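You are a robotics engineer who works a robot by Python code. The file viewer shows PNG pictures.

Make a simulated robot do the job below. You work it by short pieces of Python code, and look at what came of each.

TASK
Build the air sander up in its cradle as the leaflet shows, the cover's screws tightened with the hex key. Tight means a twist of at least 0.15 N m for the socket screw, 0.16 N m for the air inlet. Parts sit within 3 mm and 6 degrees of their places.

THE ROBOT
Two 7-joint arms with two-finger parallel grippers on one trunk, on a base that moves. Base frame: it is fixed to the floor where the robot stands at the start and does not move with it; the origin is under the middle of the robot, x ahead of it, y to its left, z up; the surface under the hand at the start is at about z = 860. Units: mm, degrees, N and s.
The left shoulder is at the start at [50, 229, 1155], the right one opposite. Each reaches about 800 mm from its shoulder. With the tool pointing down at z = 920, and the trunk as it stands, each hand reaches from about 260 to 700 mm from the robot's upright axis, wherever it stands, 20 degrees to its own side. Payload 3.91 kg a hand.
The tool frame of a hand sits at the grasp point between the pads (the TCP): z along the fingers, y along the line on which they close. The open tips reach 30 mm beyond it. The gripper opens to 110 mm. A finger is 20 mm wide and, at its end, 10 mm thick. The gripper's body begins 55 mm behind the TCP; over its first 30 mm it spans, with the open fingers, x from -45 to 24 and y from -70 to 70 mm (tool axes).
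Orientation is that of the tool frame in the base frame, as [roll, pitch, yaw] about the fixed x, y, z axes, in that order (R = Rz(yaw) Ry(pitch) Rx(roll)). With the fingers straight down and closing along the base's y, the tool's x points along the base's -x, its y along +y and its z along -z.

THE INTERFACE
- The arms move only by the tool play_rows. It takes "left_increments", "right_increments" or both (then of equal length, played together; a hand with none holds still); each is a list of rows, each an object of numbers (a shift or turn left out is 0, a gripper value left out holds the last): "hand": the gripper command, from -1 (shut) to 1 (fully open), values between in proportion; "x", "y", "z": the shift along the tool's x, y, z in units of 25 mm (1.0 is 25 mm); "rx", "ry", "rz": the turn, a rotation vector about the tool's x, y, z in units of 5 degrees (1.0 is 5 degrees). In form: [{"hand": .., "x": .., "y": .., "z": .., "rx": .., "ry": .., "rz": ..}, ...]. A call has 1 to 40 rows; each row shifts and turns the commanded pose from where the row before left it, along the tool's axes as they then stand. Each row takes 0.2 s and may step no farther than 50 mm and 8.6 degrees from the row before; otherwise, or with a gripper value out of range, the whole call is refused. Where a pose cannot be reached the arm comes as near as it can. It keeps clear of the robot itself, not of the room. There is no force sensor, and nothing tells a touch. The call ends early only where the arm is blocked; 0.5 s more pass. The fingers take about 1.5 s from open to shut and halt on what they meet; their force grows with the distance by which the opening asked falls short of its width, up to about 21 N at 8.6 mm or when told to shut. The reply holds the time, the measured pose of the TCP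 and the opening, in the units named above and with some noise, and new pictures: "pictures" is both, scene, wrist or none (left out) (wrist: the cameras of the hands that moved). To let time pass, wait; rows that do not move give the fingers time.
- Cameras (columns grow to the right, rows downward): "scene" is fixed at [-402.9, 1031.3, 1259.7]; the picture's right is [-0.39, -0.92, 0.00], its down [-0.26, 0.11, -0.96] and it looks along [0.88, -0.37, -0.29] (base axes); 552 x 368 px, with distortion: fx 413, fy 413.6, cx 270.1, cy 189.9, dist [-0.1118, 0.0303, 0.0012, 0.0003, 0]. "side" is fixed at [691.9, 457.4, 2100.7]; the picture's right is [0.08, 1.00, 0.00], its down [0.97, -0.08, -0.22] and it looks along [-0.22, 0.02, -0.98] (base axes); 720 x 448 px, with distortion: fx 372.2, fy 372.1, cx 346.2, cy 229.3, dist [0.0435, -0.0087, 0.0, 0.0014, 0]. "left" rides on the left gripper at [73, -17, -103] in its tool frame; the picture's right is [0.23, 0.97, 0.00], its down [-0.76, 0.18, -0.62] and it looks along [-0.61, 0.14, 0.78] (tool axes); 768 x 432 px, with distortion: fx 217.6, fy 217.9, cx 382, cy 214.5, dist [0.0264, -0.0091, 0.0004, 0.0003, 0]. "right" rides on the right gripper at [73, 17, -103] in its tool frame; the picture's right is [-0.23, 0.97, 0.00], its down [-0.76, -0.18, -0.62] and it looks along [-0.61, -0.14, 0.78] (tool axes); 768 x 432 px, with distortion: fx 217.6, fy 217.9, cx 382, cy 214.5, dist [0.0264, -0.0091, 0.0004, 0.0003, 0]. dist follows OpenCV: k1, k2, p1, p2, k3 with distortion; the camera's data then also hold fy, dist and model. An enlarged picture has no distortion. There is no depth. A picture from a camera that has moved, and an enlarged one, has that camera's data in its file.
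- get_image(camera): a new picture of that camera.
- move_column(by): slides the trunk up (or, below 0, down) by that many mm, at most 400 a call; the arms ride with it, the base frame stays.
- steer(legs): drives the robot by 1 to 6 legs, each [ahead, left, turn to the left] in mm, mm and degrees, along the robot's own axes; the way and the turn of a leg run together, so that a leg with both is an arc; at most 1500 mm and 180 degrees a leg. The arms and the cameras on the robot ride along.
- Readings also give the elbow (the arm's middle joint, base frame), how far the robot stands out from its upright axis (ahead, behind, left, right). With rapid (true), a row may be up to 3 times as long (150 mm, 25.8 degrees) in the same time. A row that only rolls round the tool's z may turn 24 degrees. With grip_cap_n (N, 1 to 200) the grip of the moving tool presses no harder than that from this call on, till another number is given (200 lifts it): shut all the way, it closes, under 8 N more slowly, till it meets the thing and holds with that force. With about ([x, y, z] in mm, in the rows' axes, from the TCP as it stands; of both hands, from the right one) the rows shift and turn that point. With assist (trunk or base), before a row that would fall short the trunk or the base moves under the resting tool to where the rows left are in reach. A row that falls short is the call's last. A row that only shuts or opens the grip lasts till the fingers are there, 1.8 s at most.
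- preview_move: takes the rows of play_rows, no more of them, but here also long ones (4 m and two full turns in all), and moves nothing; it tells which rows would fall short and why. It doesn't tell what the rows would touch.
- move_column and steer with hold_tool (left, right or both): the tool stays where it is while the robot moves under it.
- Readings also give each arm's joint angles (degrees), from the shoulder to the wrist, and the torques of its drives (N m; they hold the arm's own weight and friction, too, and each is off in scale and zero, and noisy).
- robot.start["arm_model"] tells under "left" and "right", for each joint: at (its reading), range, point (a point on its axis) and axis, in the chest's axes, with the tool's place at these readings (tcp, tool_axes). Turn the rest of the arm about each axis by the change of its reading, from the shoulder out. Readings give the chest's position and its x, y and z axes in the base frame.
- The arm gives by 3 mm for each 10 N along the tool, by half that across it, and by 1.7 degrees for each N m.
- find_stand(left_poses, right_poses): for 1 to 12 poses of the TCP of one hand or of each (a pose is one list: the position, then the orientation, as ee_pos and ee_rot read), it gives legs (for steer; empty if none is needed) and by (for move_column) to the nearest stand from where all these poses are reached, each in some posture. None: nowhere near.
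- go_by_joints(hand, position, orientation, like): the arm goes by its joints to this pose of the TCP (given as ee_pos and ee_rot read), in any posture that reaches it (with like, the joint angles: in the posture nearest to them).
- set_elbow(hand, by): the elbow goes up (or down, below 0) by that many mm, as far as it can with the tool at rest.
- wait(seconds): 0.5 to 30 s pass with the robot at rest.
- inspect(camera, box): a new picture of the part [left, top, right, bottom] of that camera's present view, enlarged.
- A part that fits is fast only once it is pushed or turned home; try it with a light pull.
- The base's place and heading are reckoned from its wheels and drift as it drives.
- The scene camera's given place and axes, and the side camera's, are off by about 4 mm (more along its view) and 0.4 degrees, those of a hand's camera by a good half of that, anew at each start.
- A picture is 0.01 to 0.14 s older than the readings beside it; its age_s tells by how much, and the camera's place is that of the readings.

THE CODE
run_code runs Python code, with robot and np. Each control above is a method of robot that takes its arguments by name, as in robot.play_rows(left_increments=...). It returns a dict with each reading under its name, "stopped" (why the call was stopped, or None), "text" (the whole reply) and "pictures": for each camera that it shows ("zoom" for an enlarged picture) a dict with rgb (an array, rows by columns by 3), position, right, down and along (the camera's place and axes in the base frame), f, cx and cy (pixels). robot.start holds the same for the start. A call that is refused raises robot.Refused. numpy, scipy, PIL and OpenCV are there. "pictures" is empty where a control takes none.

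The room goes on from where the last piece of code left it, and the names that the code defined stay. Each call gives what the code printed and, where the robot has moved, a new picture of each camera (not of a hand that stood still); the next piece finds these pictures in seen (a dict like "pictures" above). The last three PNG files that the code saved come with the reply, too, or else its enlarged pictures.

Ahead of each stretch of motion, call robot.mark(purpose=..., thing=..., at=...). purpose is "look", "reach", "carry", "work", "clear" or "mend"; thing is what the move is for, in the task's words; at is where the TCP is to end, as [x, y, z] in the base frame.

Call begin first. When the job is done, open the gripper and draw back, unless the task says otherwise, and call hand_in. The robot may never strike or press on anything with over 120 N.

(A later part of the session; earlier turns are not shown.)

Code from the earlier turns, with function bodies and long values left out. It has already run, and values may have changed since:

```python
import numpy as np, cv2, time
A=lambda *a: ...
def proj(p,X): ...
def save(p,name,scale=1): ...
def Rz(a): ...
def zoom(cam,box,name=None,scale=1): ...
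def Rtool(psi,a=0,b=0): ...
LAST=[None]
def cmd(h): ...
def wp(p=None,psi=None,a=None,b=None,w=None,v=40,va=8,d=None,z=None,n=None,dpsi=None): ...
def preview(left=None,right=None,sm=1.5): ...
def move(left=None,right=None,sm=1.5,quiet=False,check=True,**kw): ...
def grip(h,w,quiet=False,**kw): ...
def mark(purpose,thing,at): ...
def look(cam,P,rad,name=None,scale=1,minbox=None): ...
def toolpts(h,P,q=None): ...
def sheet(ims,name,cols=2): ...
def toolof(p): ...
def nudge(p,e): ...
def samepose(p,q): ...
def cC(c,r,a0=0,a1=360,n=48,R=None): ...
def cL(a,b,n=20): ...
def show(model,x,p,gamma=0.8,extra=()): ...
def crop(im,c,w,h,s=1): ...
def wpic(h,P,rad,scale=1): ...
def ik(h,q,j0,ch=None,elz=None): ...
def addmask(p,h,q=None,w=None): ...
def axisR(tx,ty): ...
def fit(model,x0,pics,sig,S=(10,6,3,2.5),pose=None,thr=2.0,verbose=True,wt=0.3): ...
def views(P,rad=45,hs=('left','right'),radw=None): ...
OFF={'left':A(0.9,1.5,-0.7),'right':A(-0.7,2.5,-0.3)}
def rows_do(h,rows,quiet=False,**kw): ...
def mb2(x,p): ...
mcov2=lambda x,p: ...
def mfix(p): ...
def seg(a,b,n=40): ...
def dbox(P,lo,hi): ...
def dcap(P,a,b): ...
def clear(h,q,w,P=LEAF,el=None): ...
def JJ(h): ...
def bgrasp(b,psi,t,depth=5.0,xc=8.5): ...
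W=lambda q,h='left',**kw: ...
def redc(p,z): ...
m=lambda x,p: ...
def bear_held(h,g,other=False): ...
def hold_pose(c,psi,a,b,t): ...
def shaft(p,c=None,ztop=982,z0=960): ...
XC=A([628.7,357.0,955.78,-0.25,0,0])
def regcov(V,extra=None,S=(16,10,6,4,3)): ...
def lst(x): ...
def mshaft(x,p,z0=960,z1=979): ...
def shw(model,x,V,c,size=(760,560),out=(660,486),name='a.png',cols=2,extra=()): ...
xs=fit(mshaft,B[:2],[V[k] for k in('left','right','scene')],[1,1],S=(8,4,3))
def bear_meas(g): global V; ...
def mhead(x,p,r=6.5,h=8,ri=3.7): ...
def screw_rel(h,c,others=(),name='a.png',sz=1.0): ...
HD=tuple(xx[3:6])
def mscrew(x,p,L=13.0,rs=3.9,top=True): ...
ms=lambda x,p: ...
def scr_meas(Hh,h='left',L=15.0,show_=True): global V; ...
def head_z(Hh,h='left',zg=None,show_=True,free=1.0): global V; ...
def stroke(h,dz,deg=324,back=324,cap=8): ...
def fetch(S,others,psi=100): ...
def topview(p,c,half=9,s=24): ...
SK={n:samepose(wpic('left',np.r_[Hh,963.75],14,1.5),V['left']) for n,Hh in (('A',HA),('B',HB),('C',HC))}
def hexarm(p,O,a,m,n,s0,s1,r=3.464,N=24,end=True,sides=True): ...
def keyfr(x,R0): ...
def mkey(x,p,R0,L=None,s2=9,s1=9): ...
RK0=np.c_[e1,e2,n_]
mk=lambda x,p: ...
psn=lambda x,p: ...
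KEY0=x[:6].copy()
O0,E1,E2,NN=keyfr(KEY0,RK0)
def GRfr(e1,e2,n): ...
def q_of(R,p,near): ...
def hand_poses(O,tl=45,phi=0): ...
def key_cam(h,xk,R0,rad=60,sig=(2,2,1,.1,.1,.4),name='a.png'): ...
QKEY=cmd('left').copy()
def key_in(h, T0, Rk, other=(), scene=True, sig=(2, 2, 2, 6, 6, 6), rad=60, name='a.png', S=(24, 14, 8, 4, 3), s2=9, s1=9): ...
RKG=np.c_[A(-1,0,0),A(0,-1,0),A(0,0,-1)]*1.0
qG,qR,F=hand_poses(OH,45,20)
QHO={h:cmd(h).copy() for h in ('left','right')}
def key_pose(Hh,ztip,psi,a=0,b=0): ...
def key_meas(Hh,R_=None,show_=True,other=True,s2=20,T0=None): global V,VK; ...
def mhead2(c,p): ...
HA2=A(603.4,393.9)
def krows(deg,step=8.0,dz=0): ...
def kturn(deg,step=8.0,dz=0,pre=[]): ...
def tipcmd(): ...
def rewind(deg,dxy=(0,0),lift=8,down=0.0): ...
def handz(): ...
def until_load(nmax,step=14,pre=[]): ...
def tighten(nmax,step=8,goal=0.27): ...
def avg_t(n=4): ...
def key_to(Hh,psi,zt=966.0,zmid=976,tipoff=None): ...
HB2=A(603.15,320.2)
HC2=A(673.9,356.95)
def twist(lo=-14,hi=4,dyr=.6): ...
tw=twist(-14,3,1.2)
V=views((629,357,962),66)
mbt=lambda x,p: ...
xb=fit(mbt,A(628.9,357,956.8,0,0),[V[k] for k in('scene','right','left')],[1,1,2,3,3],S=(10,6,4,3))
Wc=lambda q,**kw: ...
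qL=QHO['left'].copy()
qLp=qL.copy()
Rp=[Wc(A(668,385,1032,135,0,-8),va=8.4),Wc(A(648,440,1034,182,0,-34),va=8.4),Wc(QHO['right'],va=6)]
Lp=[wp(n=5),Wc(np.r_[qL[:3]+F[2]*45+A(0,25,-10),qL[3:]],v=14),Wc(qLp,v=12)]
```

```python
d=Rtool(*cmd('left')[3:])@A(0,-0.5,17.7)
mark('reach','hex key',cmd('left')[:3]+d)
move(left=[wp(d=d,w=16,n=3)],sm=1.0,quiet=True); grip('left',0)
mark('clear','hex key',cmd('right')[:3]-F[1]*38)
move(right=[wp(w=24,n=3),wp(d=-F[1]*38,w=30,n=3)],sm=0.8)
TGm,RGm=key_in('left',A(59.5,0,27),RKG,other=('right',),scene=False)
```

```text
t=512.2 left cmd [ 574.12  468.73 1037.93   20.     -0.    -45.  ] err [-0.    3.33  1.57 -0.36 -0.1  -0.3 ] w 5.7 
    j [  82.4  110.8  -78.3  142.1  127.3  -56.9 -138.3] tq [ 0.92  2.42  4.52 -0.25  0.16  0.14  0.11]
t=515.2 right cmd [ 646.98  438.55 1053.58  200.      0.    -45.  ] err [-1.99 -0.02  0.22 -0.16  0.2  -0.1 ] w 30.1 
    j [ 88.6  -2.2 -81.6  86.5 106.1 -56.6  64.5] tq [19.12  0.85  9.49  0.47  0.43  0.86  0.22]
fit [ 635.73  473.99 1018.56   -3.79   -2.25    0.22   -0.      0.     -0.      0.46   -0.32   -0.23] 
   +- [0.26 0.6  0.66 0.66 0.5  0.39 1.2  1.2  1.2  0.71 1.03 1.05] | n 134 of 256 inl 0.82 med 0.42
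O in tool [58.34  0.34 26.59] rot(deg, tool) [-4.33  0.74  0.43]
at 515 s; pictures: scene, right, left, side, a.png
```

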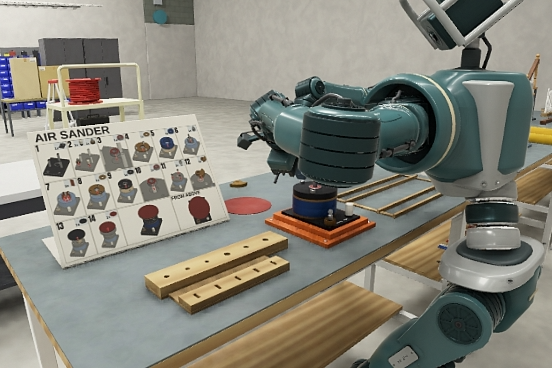

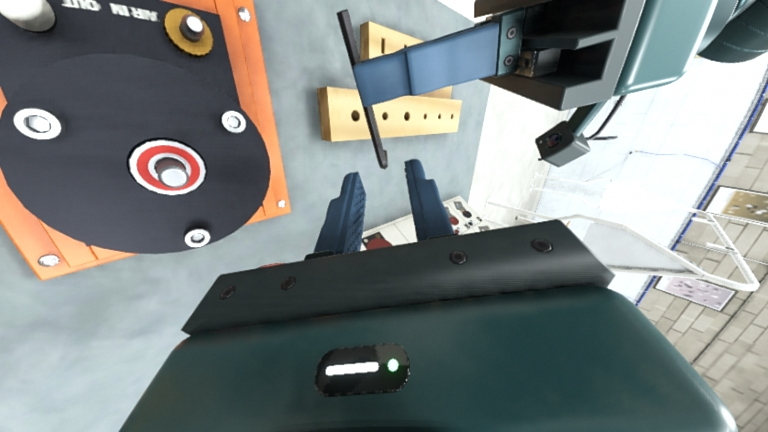

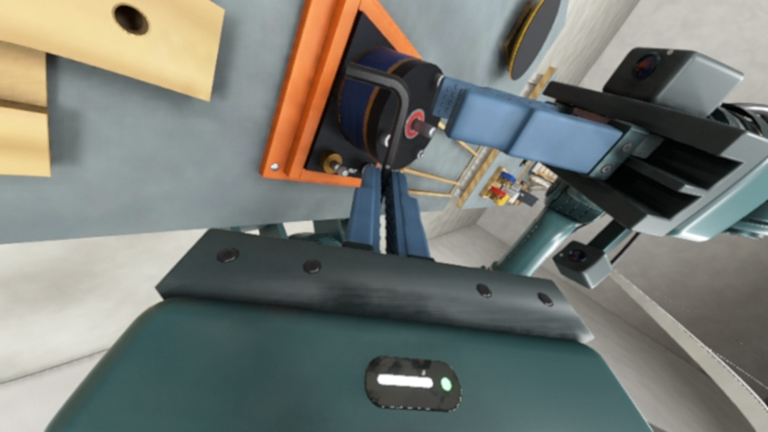

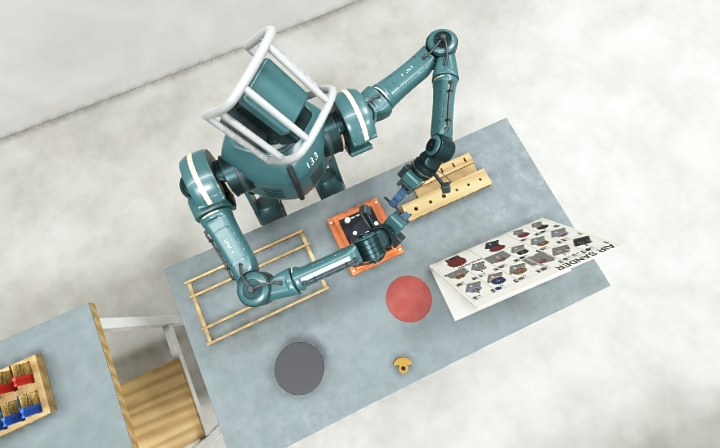

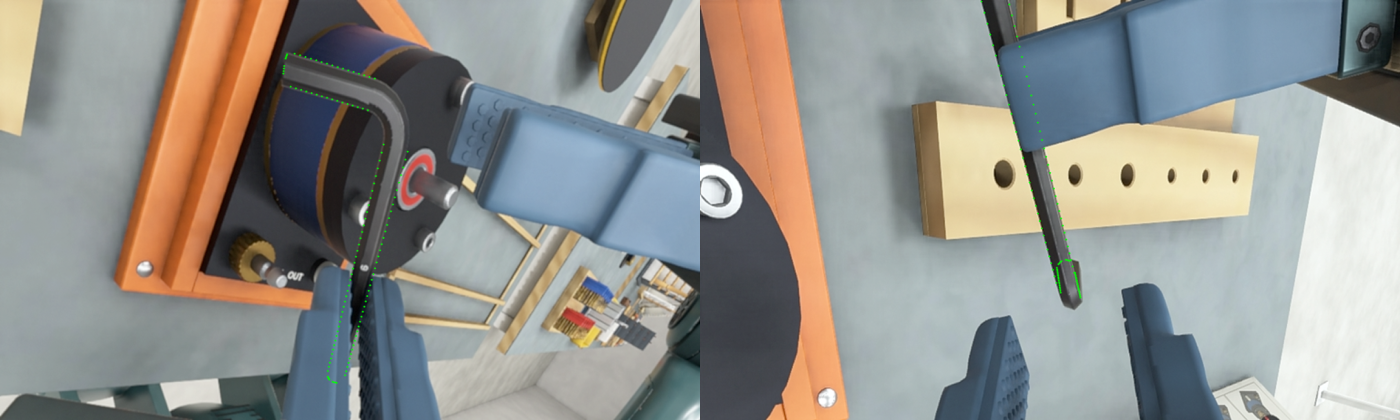

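```python
qk2=QKEY.copy(); qk2[:3]+=-E1*3.2+A(0,0,1.3)
Lp=[Wc(A(600,580,1030,48,0,-38),v=30,va=7),Wc(A(660,800,965,112,0,-10),v=32,va=7),Wc(qk2+A(0,0,14,0,0,0),v=24,va=7),Wc(qk2,v=5)]
Rp=[Wc(A(655,340,1058,205,0,-34),v=28,va=5),Wc(A(675,170,1030,218,0,-10),v=28,va=5),Wc(A(690,30,1000,225,0,0),v=24,va=4,w=44)]
mark('carry','hex key',qk2[:3])
move(left=Lp,right=Rp)
pk=look('side',(667,895,862),60,None,1.5); sk=look('scene',(667,895,862),60,None,2)
for p in (pk,sk): addmask(p,'left')
x=fit(lambda x,p:mkey(x,p,RK0),KEY0+A(0,0,1,0,0,0),[pk,sk],[3,3,2,3,3,3],S=(14,8,4,3)); print(x-KEY0)
sheet([cv2.resize(show(lambda x,p:mkey(x,p,RK0),x,p),(700,440)) for p in (pk,sk)],'a.png',2)
```

```text
t=520.4 left cmd [680.76 882.29 891.55 144.96   0.     0.01] err [ 1.93  3.86  1.15 -0.12 -0.1  -0.11] w 5.6 
    j [ 59.   79.8 -65.   56.4  88.8 -82.3 -59.8] tq [ 6.98  8.92  5.78  1.16 -0.08 -0.1   0.05]
t=520.4 right cmd [ 690.   30. 1000.  225.   -0.    0.] err [-2.42 -0.1   1.2  -0.06  0.2   0.1 ] w 43.7 
    j [ 97.4  50.9 -91.  120.2  96.5 -91.8  24.6] tq [15.7   0.46  7.4  -0.51 -0.01  0.19  0.26]
fit [635.54 920.47 864.14  -0.39   0.21  -1.5 ] 
   +- [0.95 0.46 0.65 1.74 1.5  0.87] | n 95 of 256 inl 0.79 med 0.33
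[ 0.95  1.64  1.59 -0.39  0.21 -0.74]
at 520 s; pictures: scene, right, left, side, a.png
```

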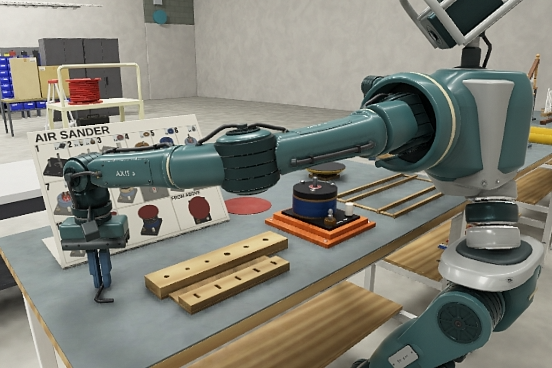

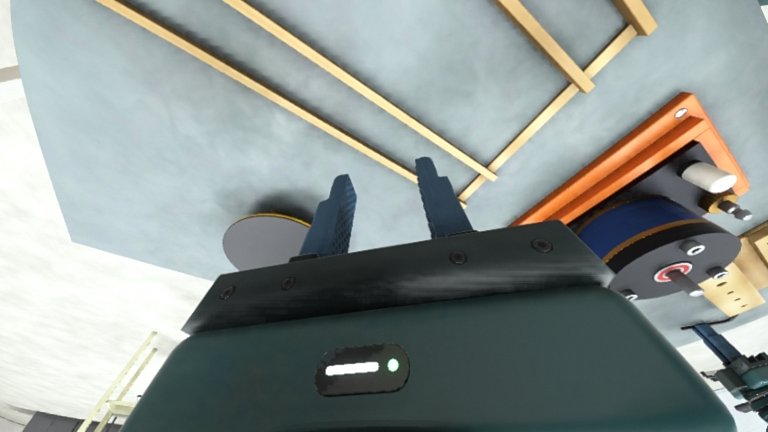

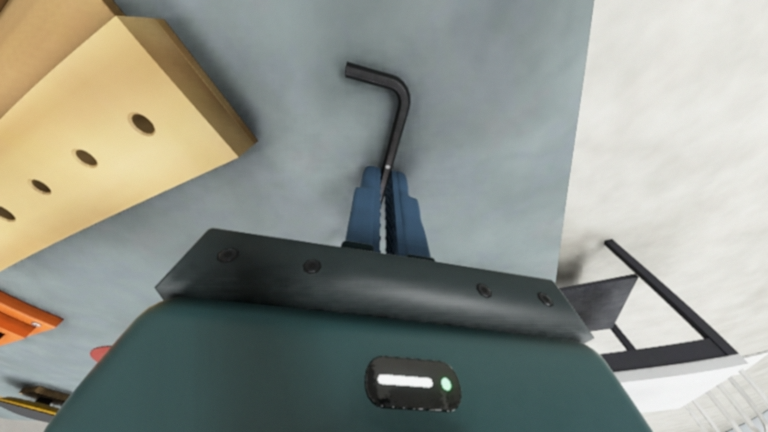

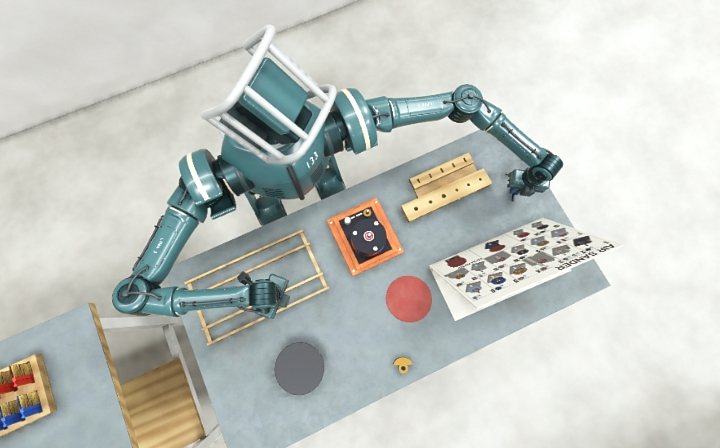

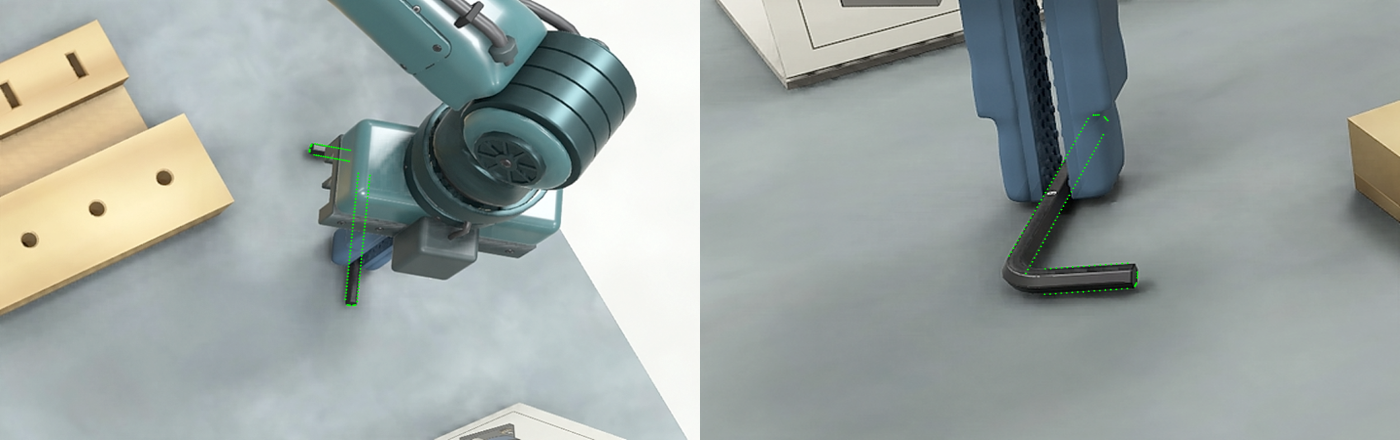

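```python
CWP=[15.0,6.8,31.7,70.5,12.0]
def mcw(x,p,P=None,bottom=True):
    rh,ri,Rf,ha,th=CWP if P is None else P
    c=A(x[:3]); R=axisR(x[4],x[5])@Rz(x[3]); ax=R[:,2]; dv=lambda a:R@A(np.cos(np.radians(a)),np.sin(np.radians(a)),0)
    o=[cC(c,ri,n=24,R=R),cC(c,rh,ha+8,360-ha-8,n=30,R=R),cC(c,Rf,-ha+2,ha-2,n=40,R=R)]
    for s in(1,-1): o.append(cL(c+dv(s*ha)*(rh+2),c+dv(s*ha)*(Rf-1.5),10))
    if bottom:
        d=R.T@(p['position']-c); az=np.degrees(np.arctan2(d[1],d[0])); lo,hi=max(-ha+2,az-70),min(ha-2,az+70)
        if hi-lo>15: o.append(cC(c-ax*th,Rf,lo,hi,n=24,R=R))
        az%=360; lo,hi=max(ha+25,az-70),min(360-ha-25,az+70)
        if hi-lo>15: o.append(cC(c-ax*th,rh,lo,hi,n=16,R=R))
    return o
pc=look('side',(1030,288,865),45,None,1.5); sc=look('scene',(1030,288,865),45,None,2)
x=fit(lambda x,p:mcw(x[:6],p,x[6:]),np.r_[1036.8,284.6,871,157,0,0,CWP],[pc,sc],[2,2,1,4,.05,.05,.6,.6,1,3,1],S=(10,6,4,3))
CW0=x[:6].copy(); CWP=list(x[6:])
lf=zoom('scene',[158,168,212,204]); lf2=zoom('scene',[60,218,124,260])
sheet([crop(show(mcw,CW0,p),proj(p,CW0[:3]),500,372) for p in (pc,sc)]+[cv2.resize(lf['rgb'],(500,372))],'a.png',3)
lw=look('left',(850,545,975),60,'b.png',1.5) if 0 else None
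```

```text
fit [1036.63  284.27  871.18  157.34    0.      0.     14.89    6.7    32.39   68.49   12.05] 
   +- [0.26 0.19 0.53 1.11 0.05 0.05 0.21 0.23 0.26 1.16 0.9 ] | n 160 of 292 inl 0.90 med 0.25
at 520 s; pictures: a.png
```

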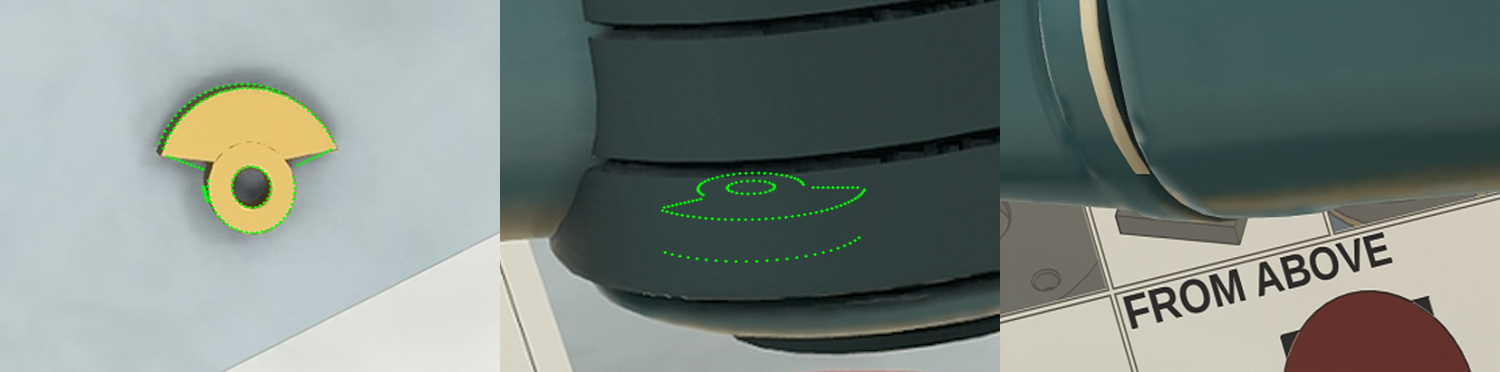

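```python
TC=31
def cwgrasp(x,t=TC,depth=6.5,xc=7.0):
    psi=x[3]; R=Rtool(psi,-t,0); mid=A(x[:3])+11.9*A(np.cos(np.radians(psi)),np.sin(np.radians(psi)),0)
    return np.r_[mid-A(0,0,depth)-R@A(xc,0,30),psi,-t,0]
qg=cwgrasp(CW0); Rg=Rtool(*qg[3:]); qh=qg.copy(); qh[:3]+=A(0,0,18)-Rg[:,2]*10
TCW=Rg.T@(CW0[:3]-qg[:3]); print(qg,TCW)
m1=A(680,800,950,148,0,0); m2=A(690,520,985,152,-8,0); m3=A(800,385,985,155,-20,0)
pl=[cmd('left'),m1,m2,m3,qh]
for a_,b_ in zip(pl,pl[1:]): print([min(clear('left',a_+(b_-a_)*s,74).values()) for s in np.linspace(0,1,6)])
mark('clear','hex key',cmd('left')[:3]+A(0,0,20))
move(left=[wp(d=(0,0,-1.5),n=1),wp(w=16,n=3),wp(d=(0,0,20),w=22,n=2)],sm=0.6,quiet=True)
mark('reach','counterweight',qh[:3])
move(left=[W(m1,w=40),W(m2,w=60),W(m3,w=74),W(qh,w=74)])
pk=look('side',(667,895,862),60,None,1.5); sk=look('scene',(667,895,862),60,None,2)
x=fit(lambda x,p:mkey(x,p,RK0),KEY0,[pk,sk],[3,3,2,3,3,3],S=(14,8,4,3)); print('key moved by',x-KEY0)
P=wpic('left',CW0[:3],50,1.5); q=toolof(P)
sheet([crop(show(mcw,CW0,P),proj(P,CW0[:3]),900,600)],'a.png',1)
```

```text
[1016.92  292.49  894.    157.34  -31.      0.  ] [-6.55 -0.   30.56]
[72, 75, 79, 84, 89, 96]
[96, 97, 99, 101, 102, 104]
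[104, 85, 65, 50, 54, 70]
[70, 65, 65, 73, 87, 98]
t=527.2 left cmd [1011.37  290.68  921.27  157.34  -31.      0.  ] err [ 0.3   2.06  2.63 -0.4  -0.1  -0.3 ] w 73.9 
    j [ 74.8   8.3 -65.9  43.3  59.  -62.6   9. ] tq [15.43  0.54  4.44  3.76 -0.17  0.49  0.11]
fit [635.07 920.33 862.77   0.33  -0.02  -1.17] 
   +- [0.2  0.15 0.16 0.   0.08 0.13] | n 242 of 256 inl 0.93 med 0.21
key moved by [ 0.49  1.5   0.22  0.33 -0.02 -0.41]
at 527 s; pictures: scene, left, side, a.png
```

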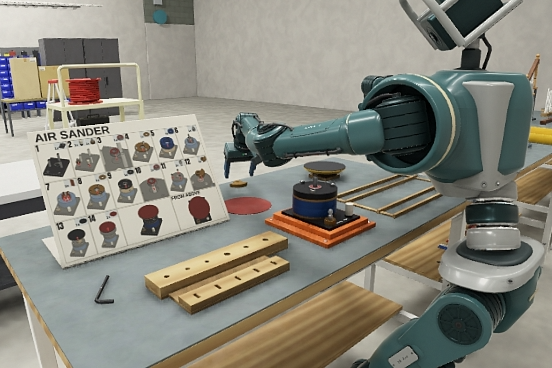

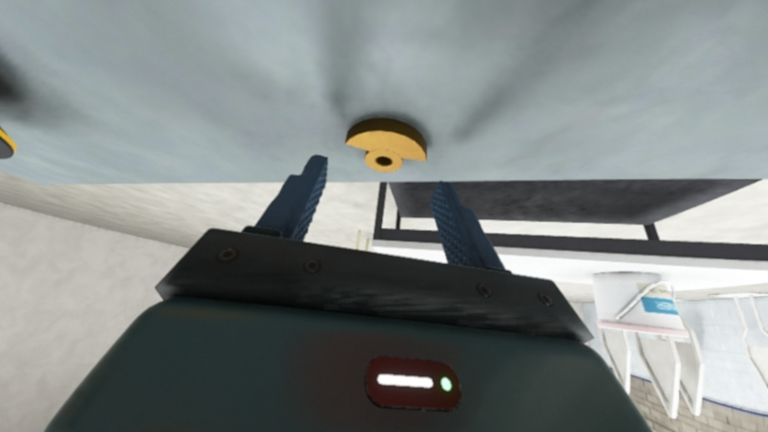

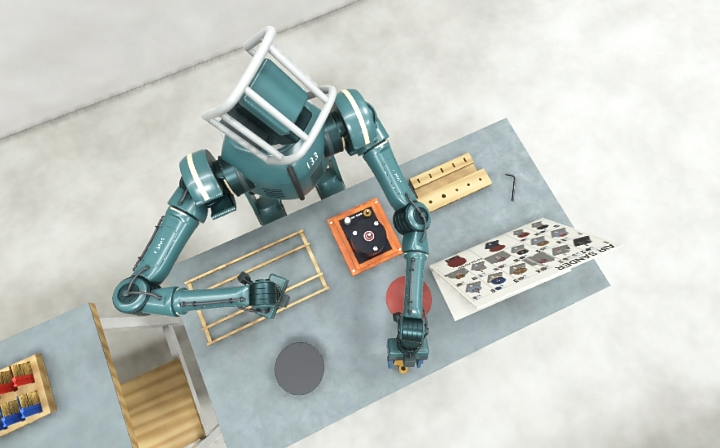

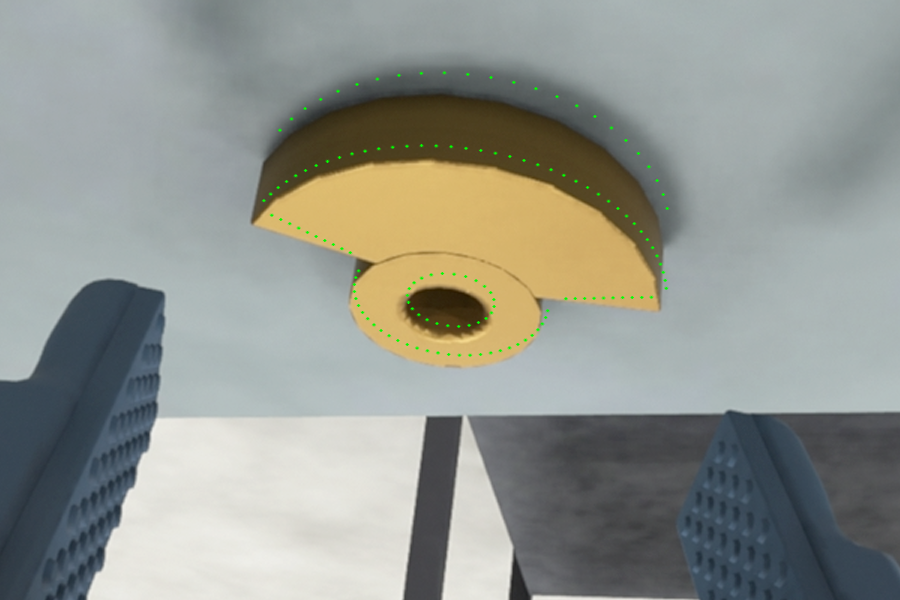

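```python
CWP=[14.9,6.7,32.2,69.0,12.0,62.0]
def mcw(x,p,P=None,bottom=True):
    rh,ri,Rf,ha,th,hb=CWP if P is None else P
    c=A(x[:3]); R=axisR(x[4],x[5])@Rz(x[3]); ax=R[:,2]; dv=lambda a:R@A(np.cos(np.radians(a)),np.sin(np.radians(a)),0)
    o=[cC(c,ri,n=24,R=R),cC(c,rh,hb+10,360-hb-10,n=30,R=R),cC(c,Rf,-ha+2,ha-2,n=40,R=R)]
    for s in(1,-1):
        a,b=c+dv(s*hb)*rh,c+dv(s*ha)*Rf; o.append(cL(a+(b-a)*.15,b-(b-a)*.08,10))
    if bottom:
        d=R.T@(p['position']-c); az=np.degrees(np.arctan2(d[1],d[0])); lo,hi=max(-66,az-62),min(66,az+62)
        if hi-lo>15: o.append(cC(c-ax*th,Rf,lo,hi,n=24,R=R))
        az%=360; lo,hi=max(95,az-70),min(265,az+70)
        if hi-lo>15: o.append(cC(c-ax*th,rh,lo,hi,n=16,R=R))
    return o
P['cam0']=P['position'].copy()
psn=lambda x,p:nudge(p,np.r_[x[12:15],0,0,0]) if p['cam']=='left' else p
mm=lambda x,p:mcw(x[:6],p,x[6:12])
x=fit(mm,np.r_[CW0,CWP,-3,1,0],[pc,P],[1,1,.3,3,.05,.05,.4,.4,.6,2,.5,8,3,3,1.2],S=(24,14,8,4,3),pose=psn)
CW0=x[:6].copy(); CWP=list(x[6:12]); Q=psn(x,P); q=toolof(Q); t=Rtool(*q[3:]).T@(CW0[:3]-q[:3]); print('tool-cmd',q-cmd('left'),'in tool',t,'yaw rel',CW0[3]-q[3])
sheet([crop(show(mcw,CW0,Q),proj(Q,CW0[:3]),700,500),crop(show(mcw,CW0,pc),proj(pc,CW0[:3]),500,500)],'a.png',2)
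```

```text
fit [1036.75  284.21  871.22  157.34   -0.      0.     14.9     6.64   32.58   69.12   11.43   54.33   -2.21    1.11   -0.63] 
   +- [0.2  0.16 0.29 0.37 0.05 0.05 0.14 0.15 0.19 0.66 0.25 1.91 0.72 0.3  0.62] | n 292 of 292 inl 0.81 med 0.37
tool-cmd [-0.47  3.74  0.53 -0.43 -0.02 -0.37] in tool [ 2.25  0.37 57.67] yaw rel 0.4239071124809186
at 527 s; pictures: a.png
```

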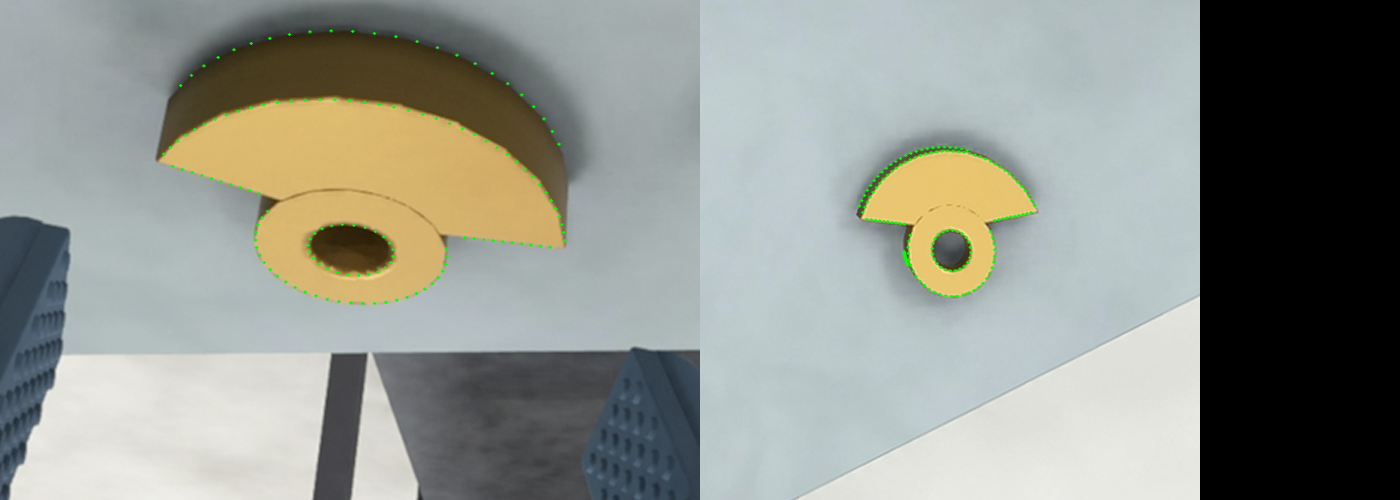

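```python
d=Rtool(*q[3:])@(t-A(-6.4,0,30.3))
mark('reach','counterweight',cmd('left')[:3]+d)
move(left=[wp(d=d,dpsi=0.4,w=70,v=11)],sm=1.0,quiet=True); grip('left',0)
mark('carry','counterweight',(629,340,1020))
move(left=[wp(d=(-6,2,22),v=10)],sm=1.0)
def cw_held(g,name='a.png'):
    q0=cmd('left')+np.r_[OFF['left'],0,0,0]; P=wpic('left',toolpts('left',g,q0),50,1.5); q=toolof(P); R=Rtool(*q[3:])
    x=fit(mcw,np.r_[q[:3]+R@g,q[3],0,0],[P],[2,2,2,3,4,4],S=(20,14,8,4,3)); t=R.T@(x[:3]-q[:3])
    print('in tool',t,'yaw rel',x[3]-q[3],'lean',x[4:6])
    sheet([crop(show(mcw,x,P),proj(P,x[:3]),800,560)],name,1); return t,x,q
t,x,q=cw_held(A(-6.4,0,30.3))
```

```text
t=529.5 left cmd [1017.74  288.55  893.36  157.74  -31.      0.  ] err [ 0.53  1.85  0.54 -0.2  -0.1  -0.2 ] w 61.4 
    j [ 73.4   5.  -65.6  36.3  58.5 -58.6   6.3] tq [15.89 -0.36  4.03  3.49 -0.09  0.38  0.05]
t=530.6 left cmd [1011.74  290.55  915.36  157.74  -31.      0.  ] err [ 0.14  1.58  0.34 -0.3   0.   -0.2 ] w 61.4 
    j [ 75.3   8.4 -68.6  42.9  60.7 -61.3  10.1] tq [17.1   0.05  5.19  3.28 -0.15  0.49  0.05]
fit [1032.47  284.57  891.64  156.89   -0.7     0.35] 
   +- [0.58 0.19 0.34 0.93 0.36 0.47] | n 131 of 138 inl 0.75 med 0.47
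in tool [-6.54 -0.22 30.5 ] yaw rel -0.5494349990401872 lean [-0.7   0.35]
at 531 s; pictures: scene, left, side, a.png
```

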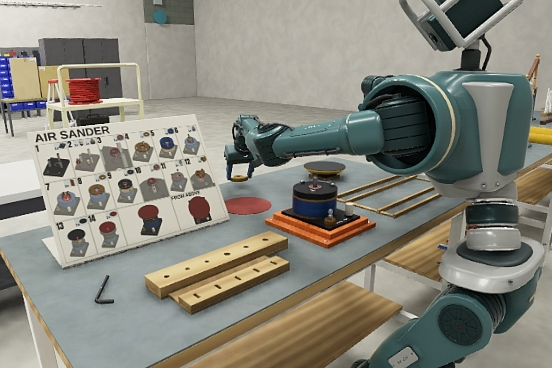

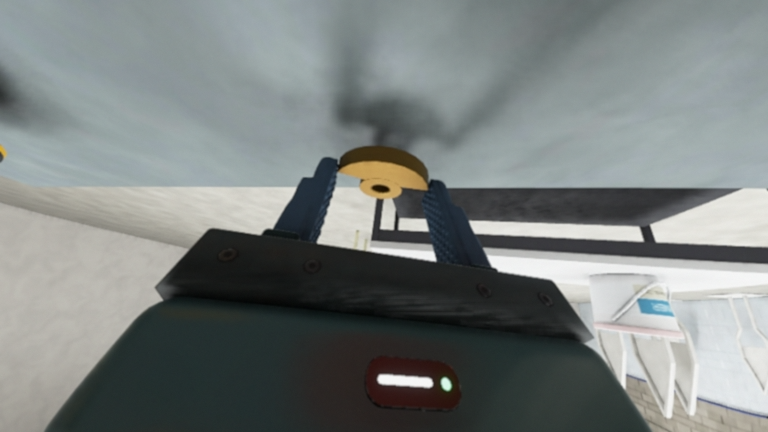

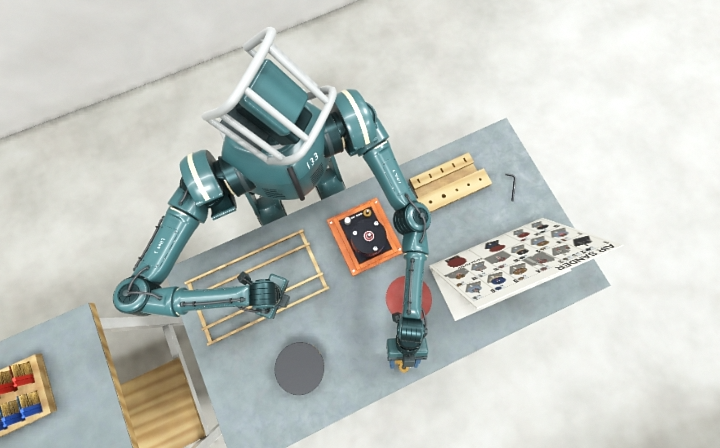

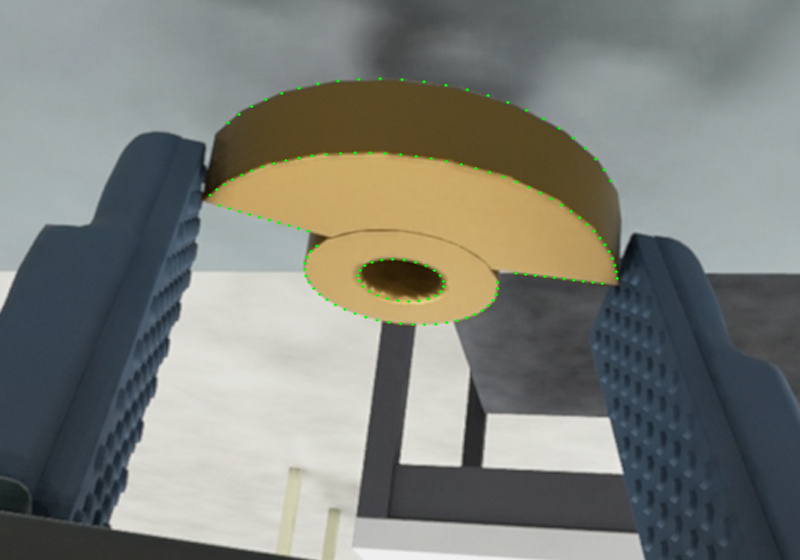

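```python
TCW=A(-6.5,-0.2,30.5)
lf=zoom('scene',[172,164,222,197],None,2); lf2=zoom('scene',[58,216,128,263],None,2)
sheet([lf['rgb'],lf2['rgb']],'a.png',2)
qa=hold_pose((628.9,356.9,997),270.3,-31,0,TCW); qb=hold_pose((628.9,356.9,969),270.3,-31,0,TCW); print(qa)
m1=A(900,300,975,190,-31,0); m2=A(740,325,1018,240,-31,0)
pv=preview(left=[W(m1,v=32),W(m2,v=32),W(qa,v=26),W(qb)])
for j0 in ([85,30,-75,130,95,-110,165],[120,20,-110,125,130,-90,150]): print(ik('left',qa,A(j0,float)))
```

```text
[ 628.81  335.62 1019.8   270.3   -31.      0.  ]
17 rows: every row is in reach
Traceback (most recent call last):
  File "code172", line 7, in <module>
    for j0 in ([85,30,-75,130,95,-110,165],[120,20,-110,125,130,-90,150]): print(ik('left',qa,A(j0,float)))
                                                                                              ~^^^^^^^^^^
ValueError: setting an array element with a sequence. The requested array has an inhomogeneous shape after 1 dimensions. The detected shape was (2,) + inhomogeneous part.
at 531 s; pictures: scene, side
```

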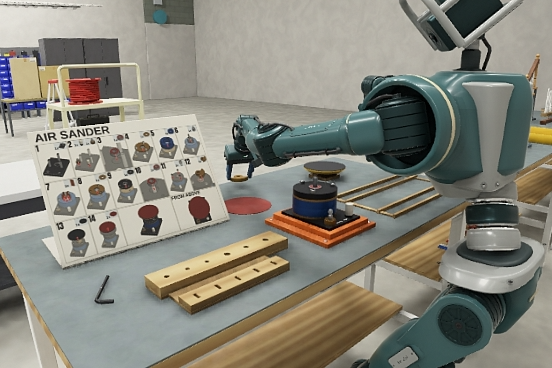

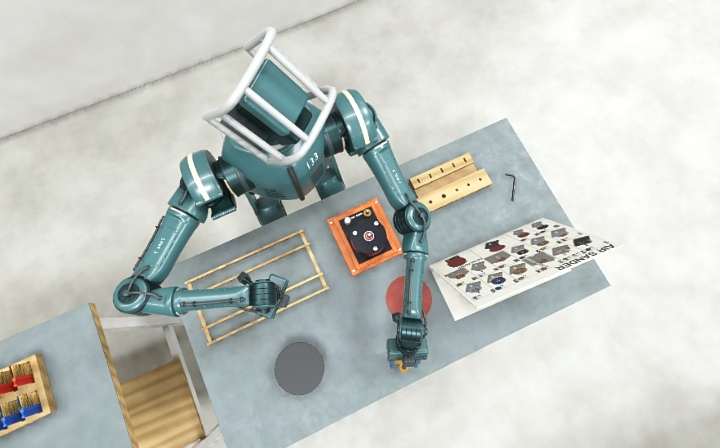

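```python
for j0 in ([85,30,-75,130,95,-110,165],[120,20,-110,125,130,-90,150]): print(ik('left',qa,np.array(j0,float)))
sheet([lf['rgb'],lf2['rgb']],'a.png',2)
```

```text
(array([ 138.95,    6.46, -129.29,  118.7 ,  124.82,  -78.68,  171.  ]), np.float64(0.00040516272934808565), array([ 565.58,  461.67, 1373.01]))
(array([ 138.95,    6.46, -129.29,  118.7 ,  124.82,  -78.68,  171.  ]), np.float64(0.00012986637420386803), array([ 565.58,  461.67, 1373.01]))
at 531 s; pictures: none, as the robot has not moved
```

```python
sheet([lf['rgb'],lf2['rgb']],'c.png',2)
```

```text
at 531 s; pictures: none, as the robot has not moved
```

```python
lf=zoom('scene',[150,150,242,211],None,2); lf2=zoom('scene',[55,208,147,269],None,2)
print(lf['rgb'].shape)
sheet([lf['rgb'],lf2['rgb']],'a.png',2)
import os; print(os.getcwd(),[f for f in os.listdir('.') if not f[0].isdigit()][:20])
```

```text
(744, 1104, 3)
/workdir/runs/start0 ['now.json', '.link', 'lib3.py', '.new', 'a.png', 'lib4.py', '.mark', 'c.png', '.shown', 'lib.py', 'lib2.py', 'printed.txt', 'lib5.py', 'pics', 'b.png']
at 531 s; pictures: none, as the robot has not moved
```

View /workdir/runs/start0/a.png

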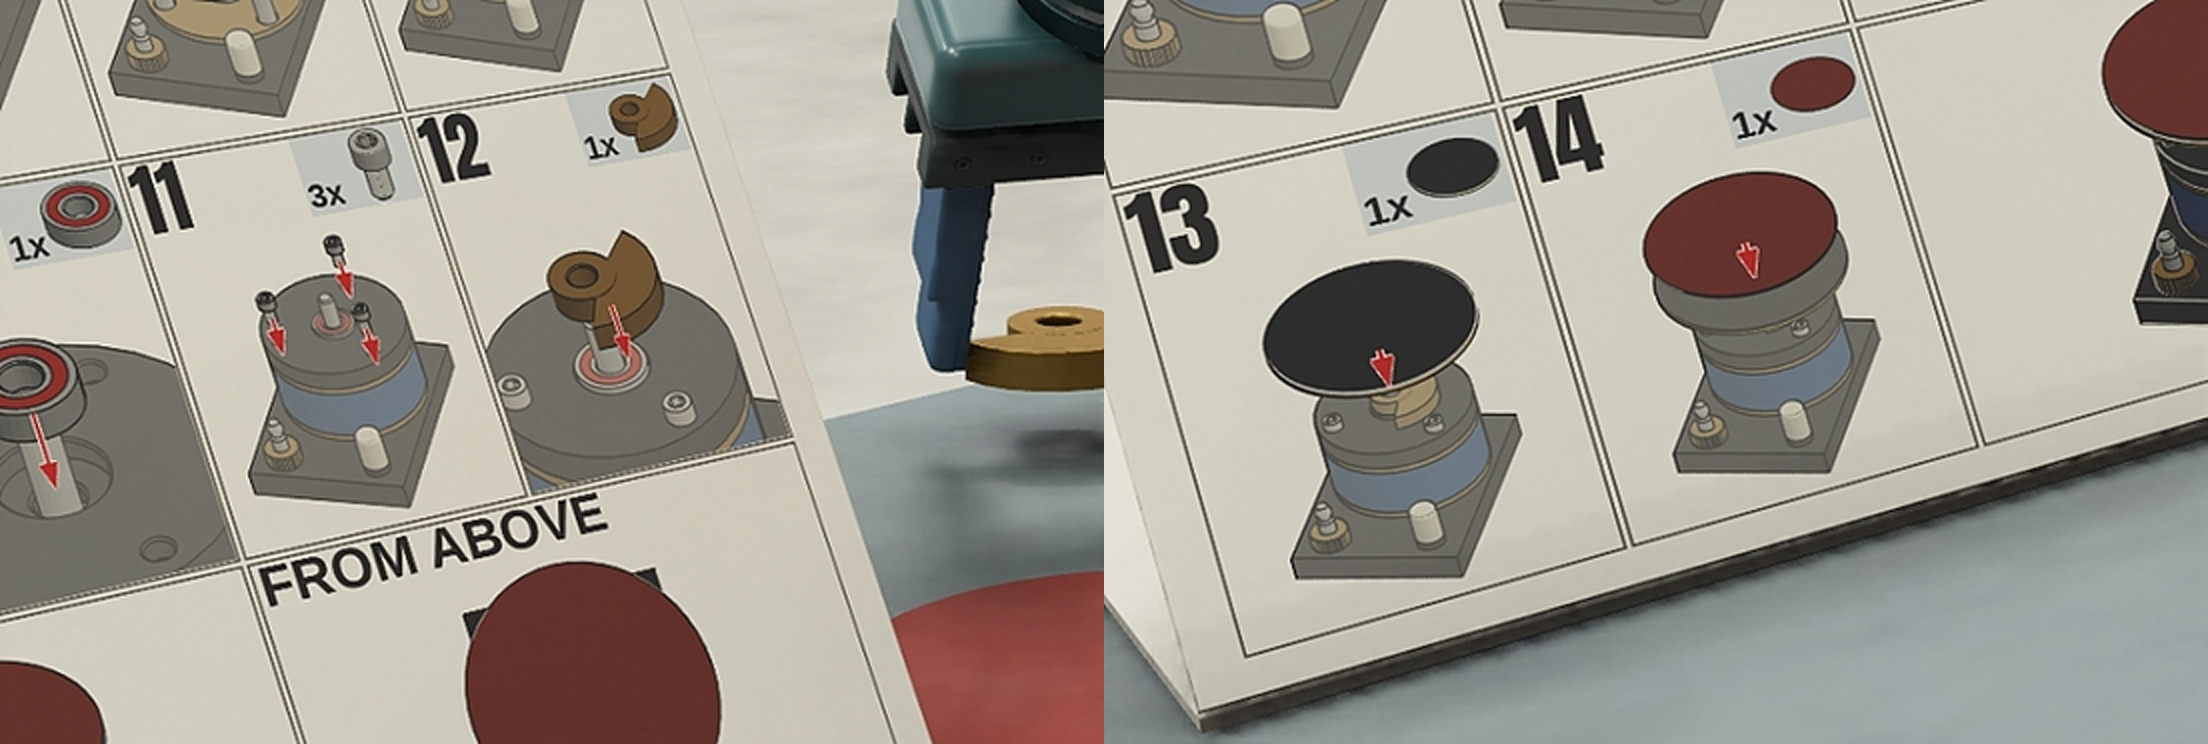

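```python
mark('carry','counterweight',qa[:3])
move(left=[W(m1,v=30,va=7),W(m2,v=30,va=7),W(qa,v=22,va=5)])
print(LAST[0]['left_elbow'])
def cw_meas(g):
    global V
    V=views((629,350,972),66); V['side']=look('side',(629,357,975),66,None,1.5); addmask(V['side'],'left')
    regcov(V,extra=lambda p:sum([mhead(np.r_[o,963.0],p,*HD)[:1] for o in (HA2,HB2,HC2)],[]))
    x=fit(mcw,g,list(V.values()),[2,2,2,3,3,3],S=(14,8,4,3))
    shw(lambda _,p:mcw(x,p)+mshaft(xs,p)+mcov2(XC,p),0,V,(629,350,x[2]-12),size=(640,480),out=(640,480)); return x
xs=A(628.95,356.95)
x=cw_meas(A(628.9,356.9,997,270,0,0))
```

```text
t=535.2 left cmd [ 628.01  331.82 1020.5   270.3   -31.      0.  ] err [0.8  2.98 1.7  0.24 0.1  0.4 ] w 61.4 
    j [ 137.5    6.9 -128.6  119.2  123.4  -78.9  172.8] tq [ 9.29  3.29  4.07 -1.86 -0.14 -0.71  0.11]
[378.9, 632.8, 1376.6]
left tool-cmd [0.29 4.99 0.03 0.2  0.11 0.27]
right tool-cmd [-1.94  1.74  0.25  0.01  0.03  0.01]
fit [628.46 357.78 997.63 270.19  -0.26  -0.55] 
   +- [0.1  0.15 0.07 0.71 0.23 0.18] | n 404 of 560 inl 0.73 med 0.54
at 535 s; pictures: scene, left, side, a.png
```

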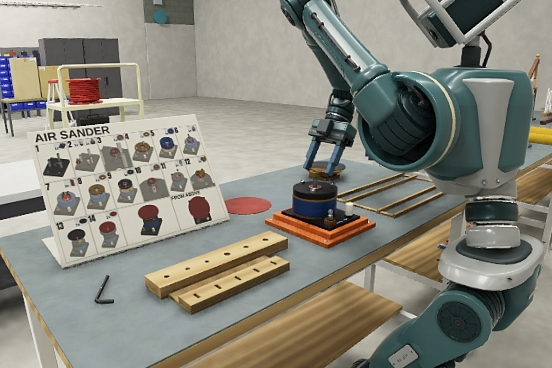

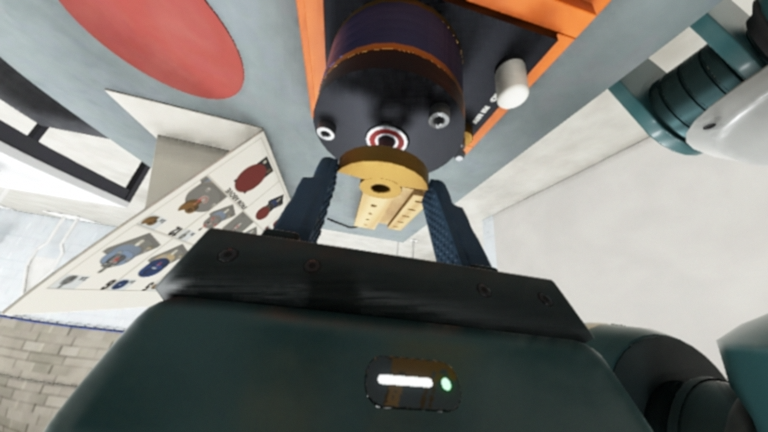

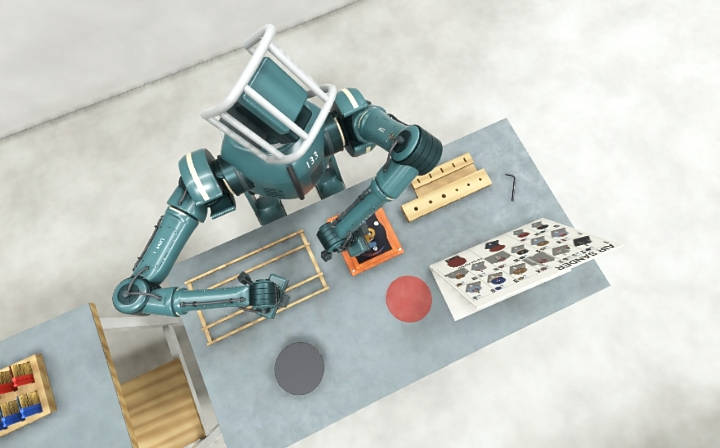

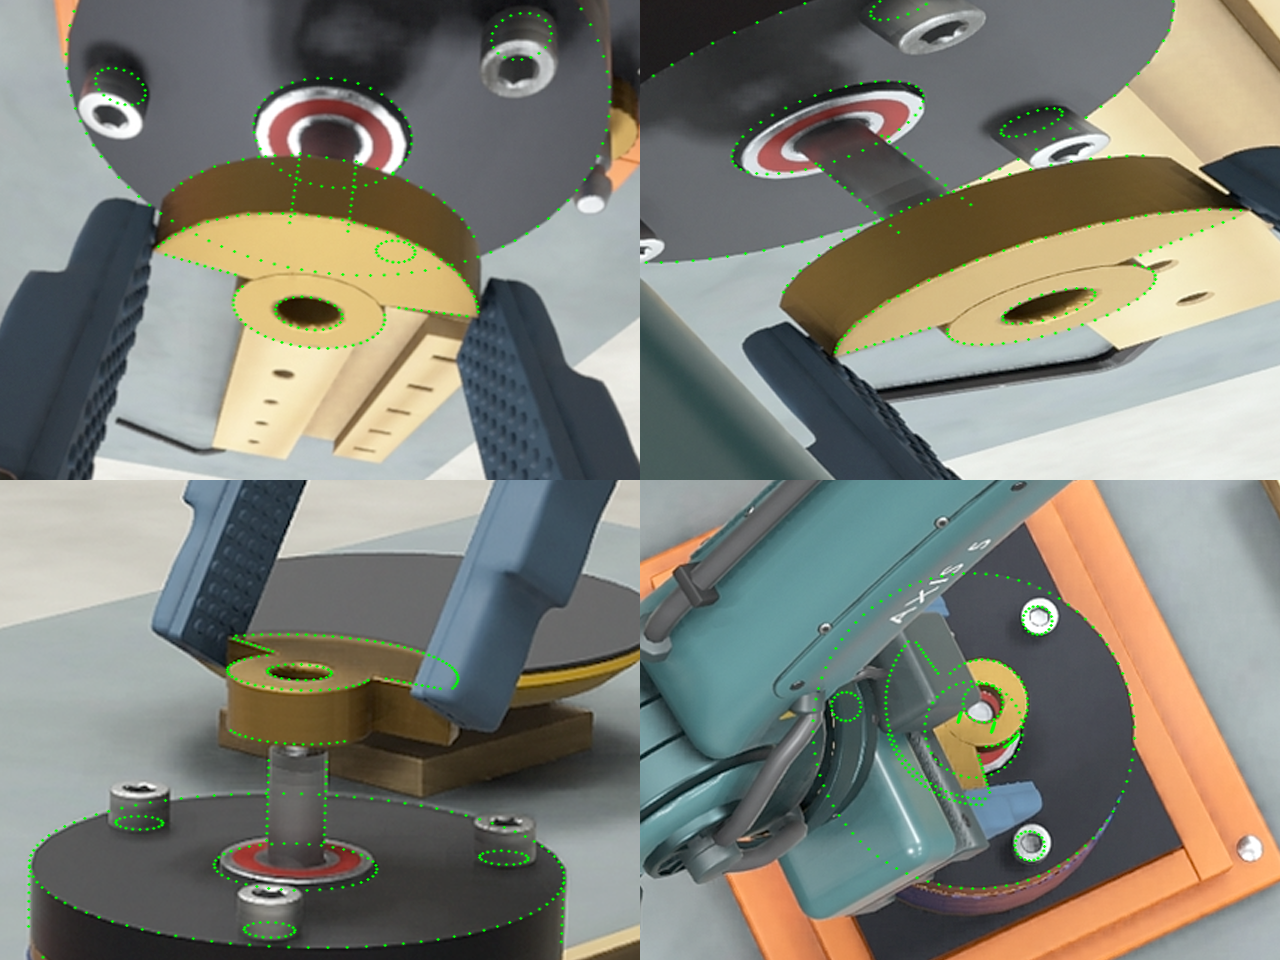

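```python
move(left=[wp(d=(0.45,-0.75,-2),n=2),wp(d=(0,0,-7),n=3)],sm=0.8)
x=cw_meas(x+A(.45,-.75,-9,0,0,0))
```

```text
t=536.7 left cmd [ 628.46  331.07 1011.5   270.3   -31.      0.  ] err [-0.2   3.39  0.7   0.14  0.1   0.4 ] w 61.4 
    j [ 137.4    5.1 -130.3  119.1  123.4  -76.5  172.8] tq [ 8.8   3.55  3.52 -1.67 -0.16 -0.57  0.09]
left tool-cmd [ 0.22  4.58 -0.15  0.07  0.15  0.35]
right tool-cmd [-2.02  1.72  0.19  0.01  0.02  0.02]
fit [628.9  356.78 988.28 270.14  -0.44  -0.59] 
   +- [0.1  0.14 0.08 0.73 0.26 0.19] | n 388 of 560 inl 0.81 med 0.50
at 537 s; pictures: scene, left, side, a.png
```

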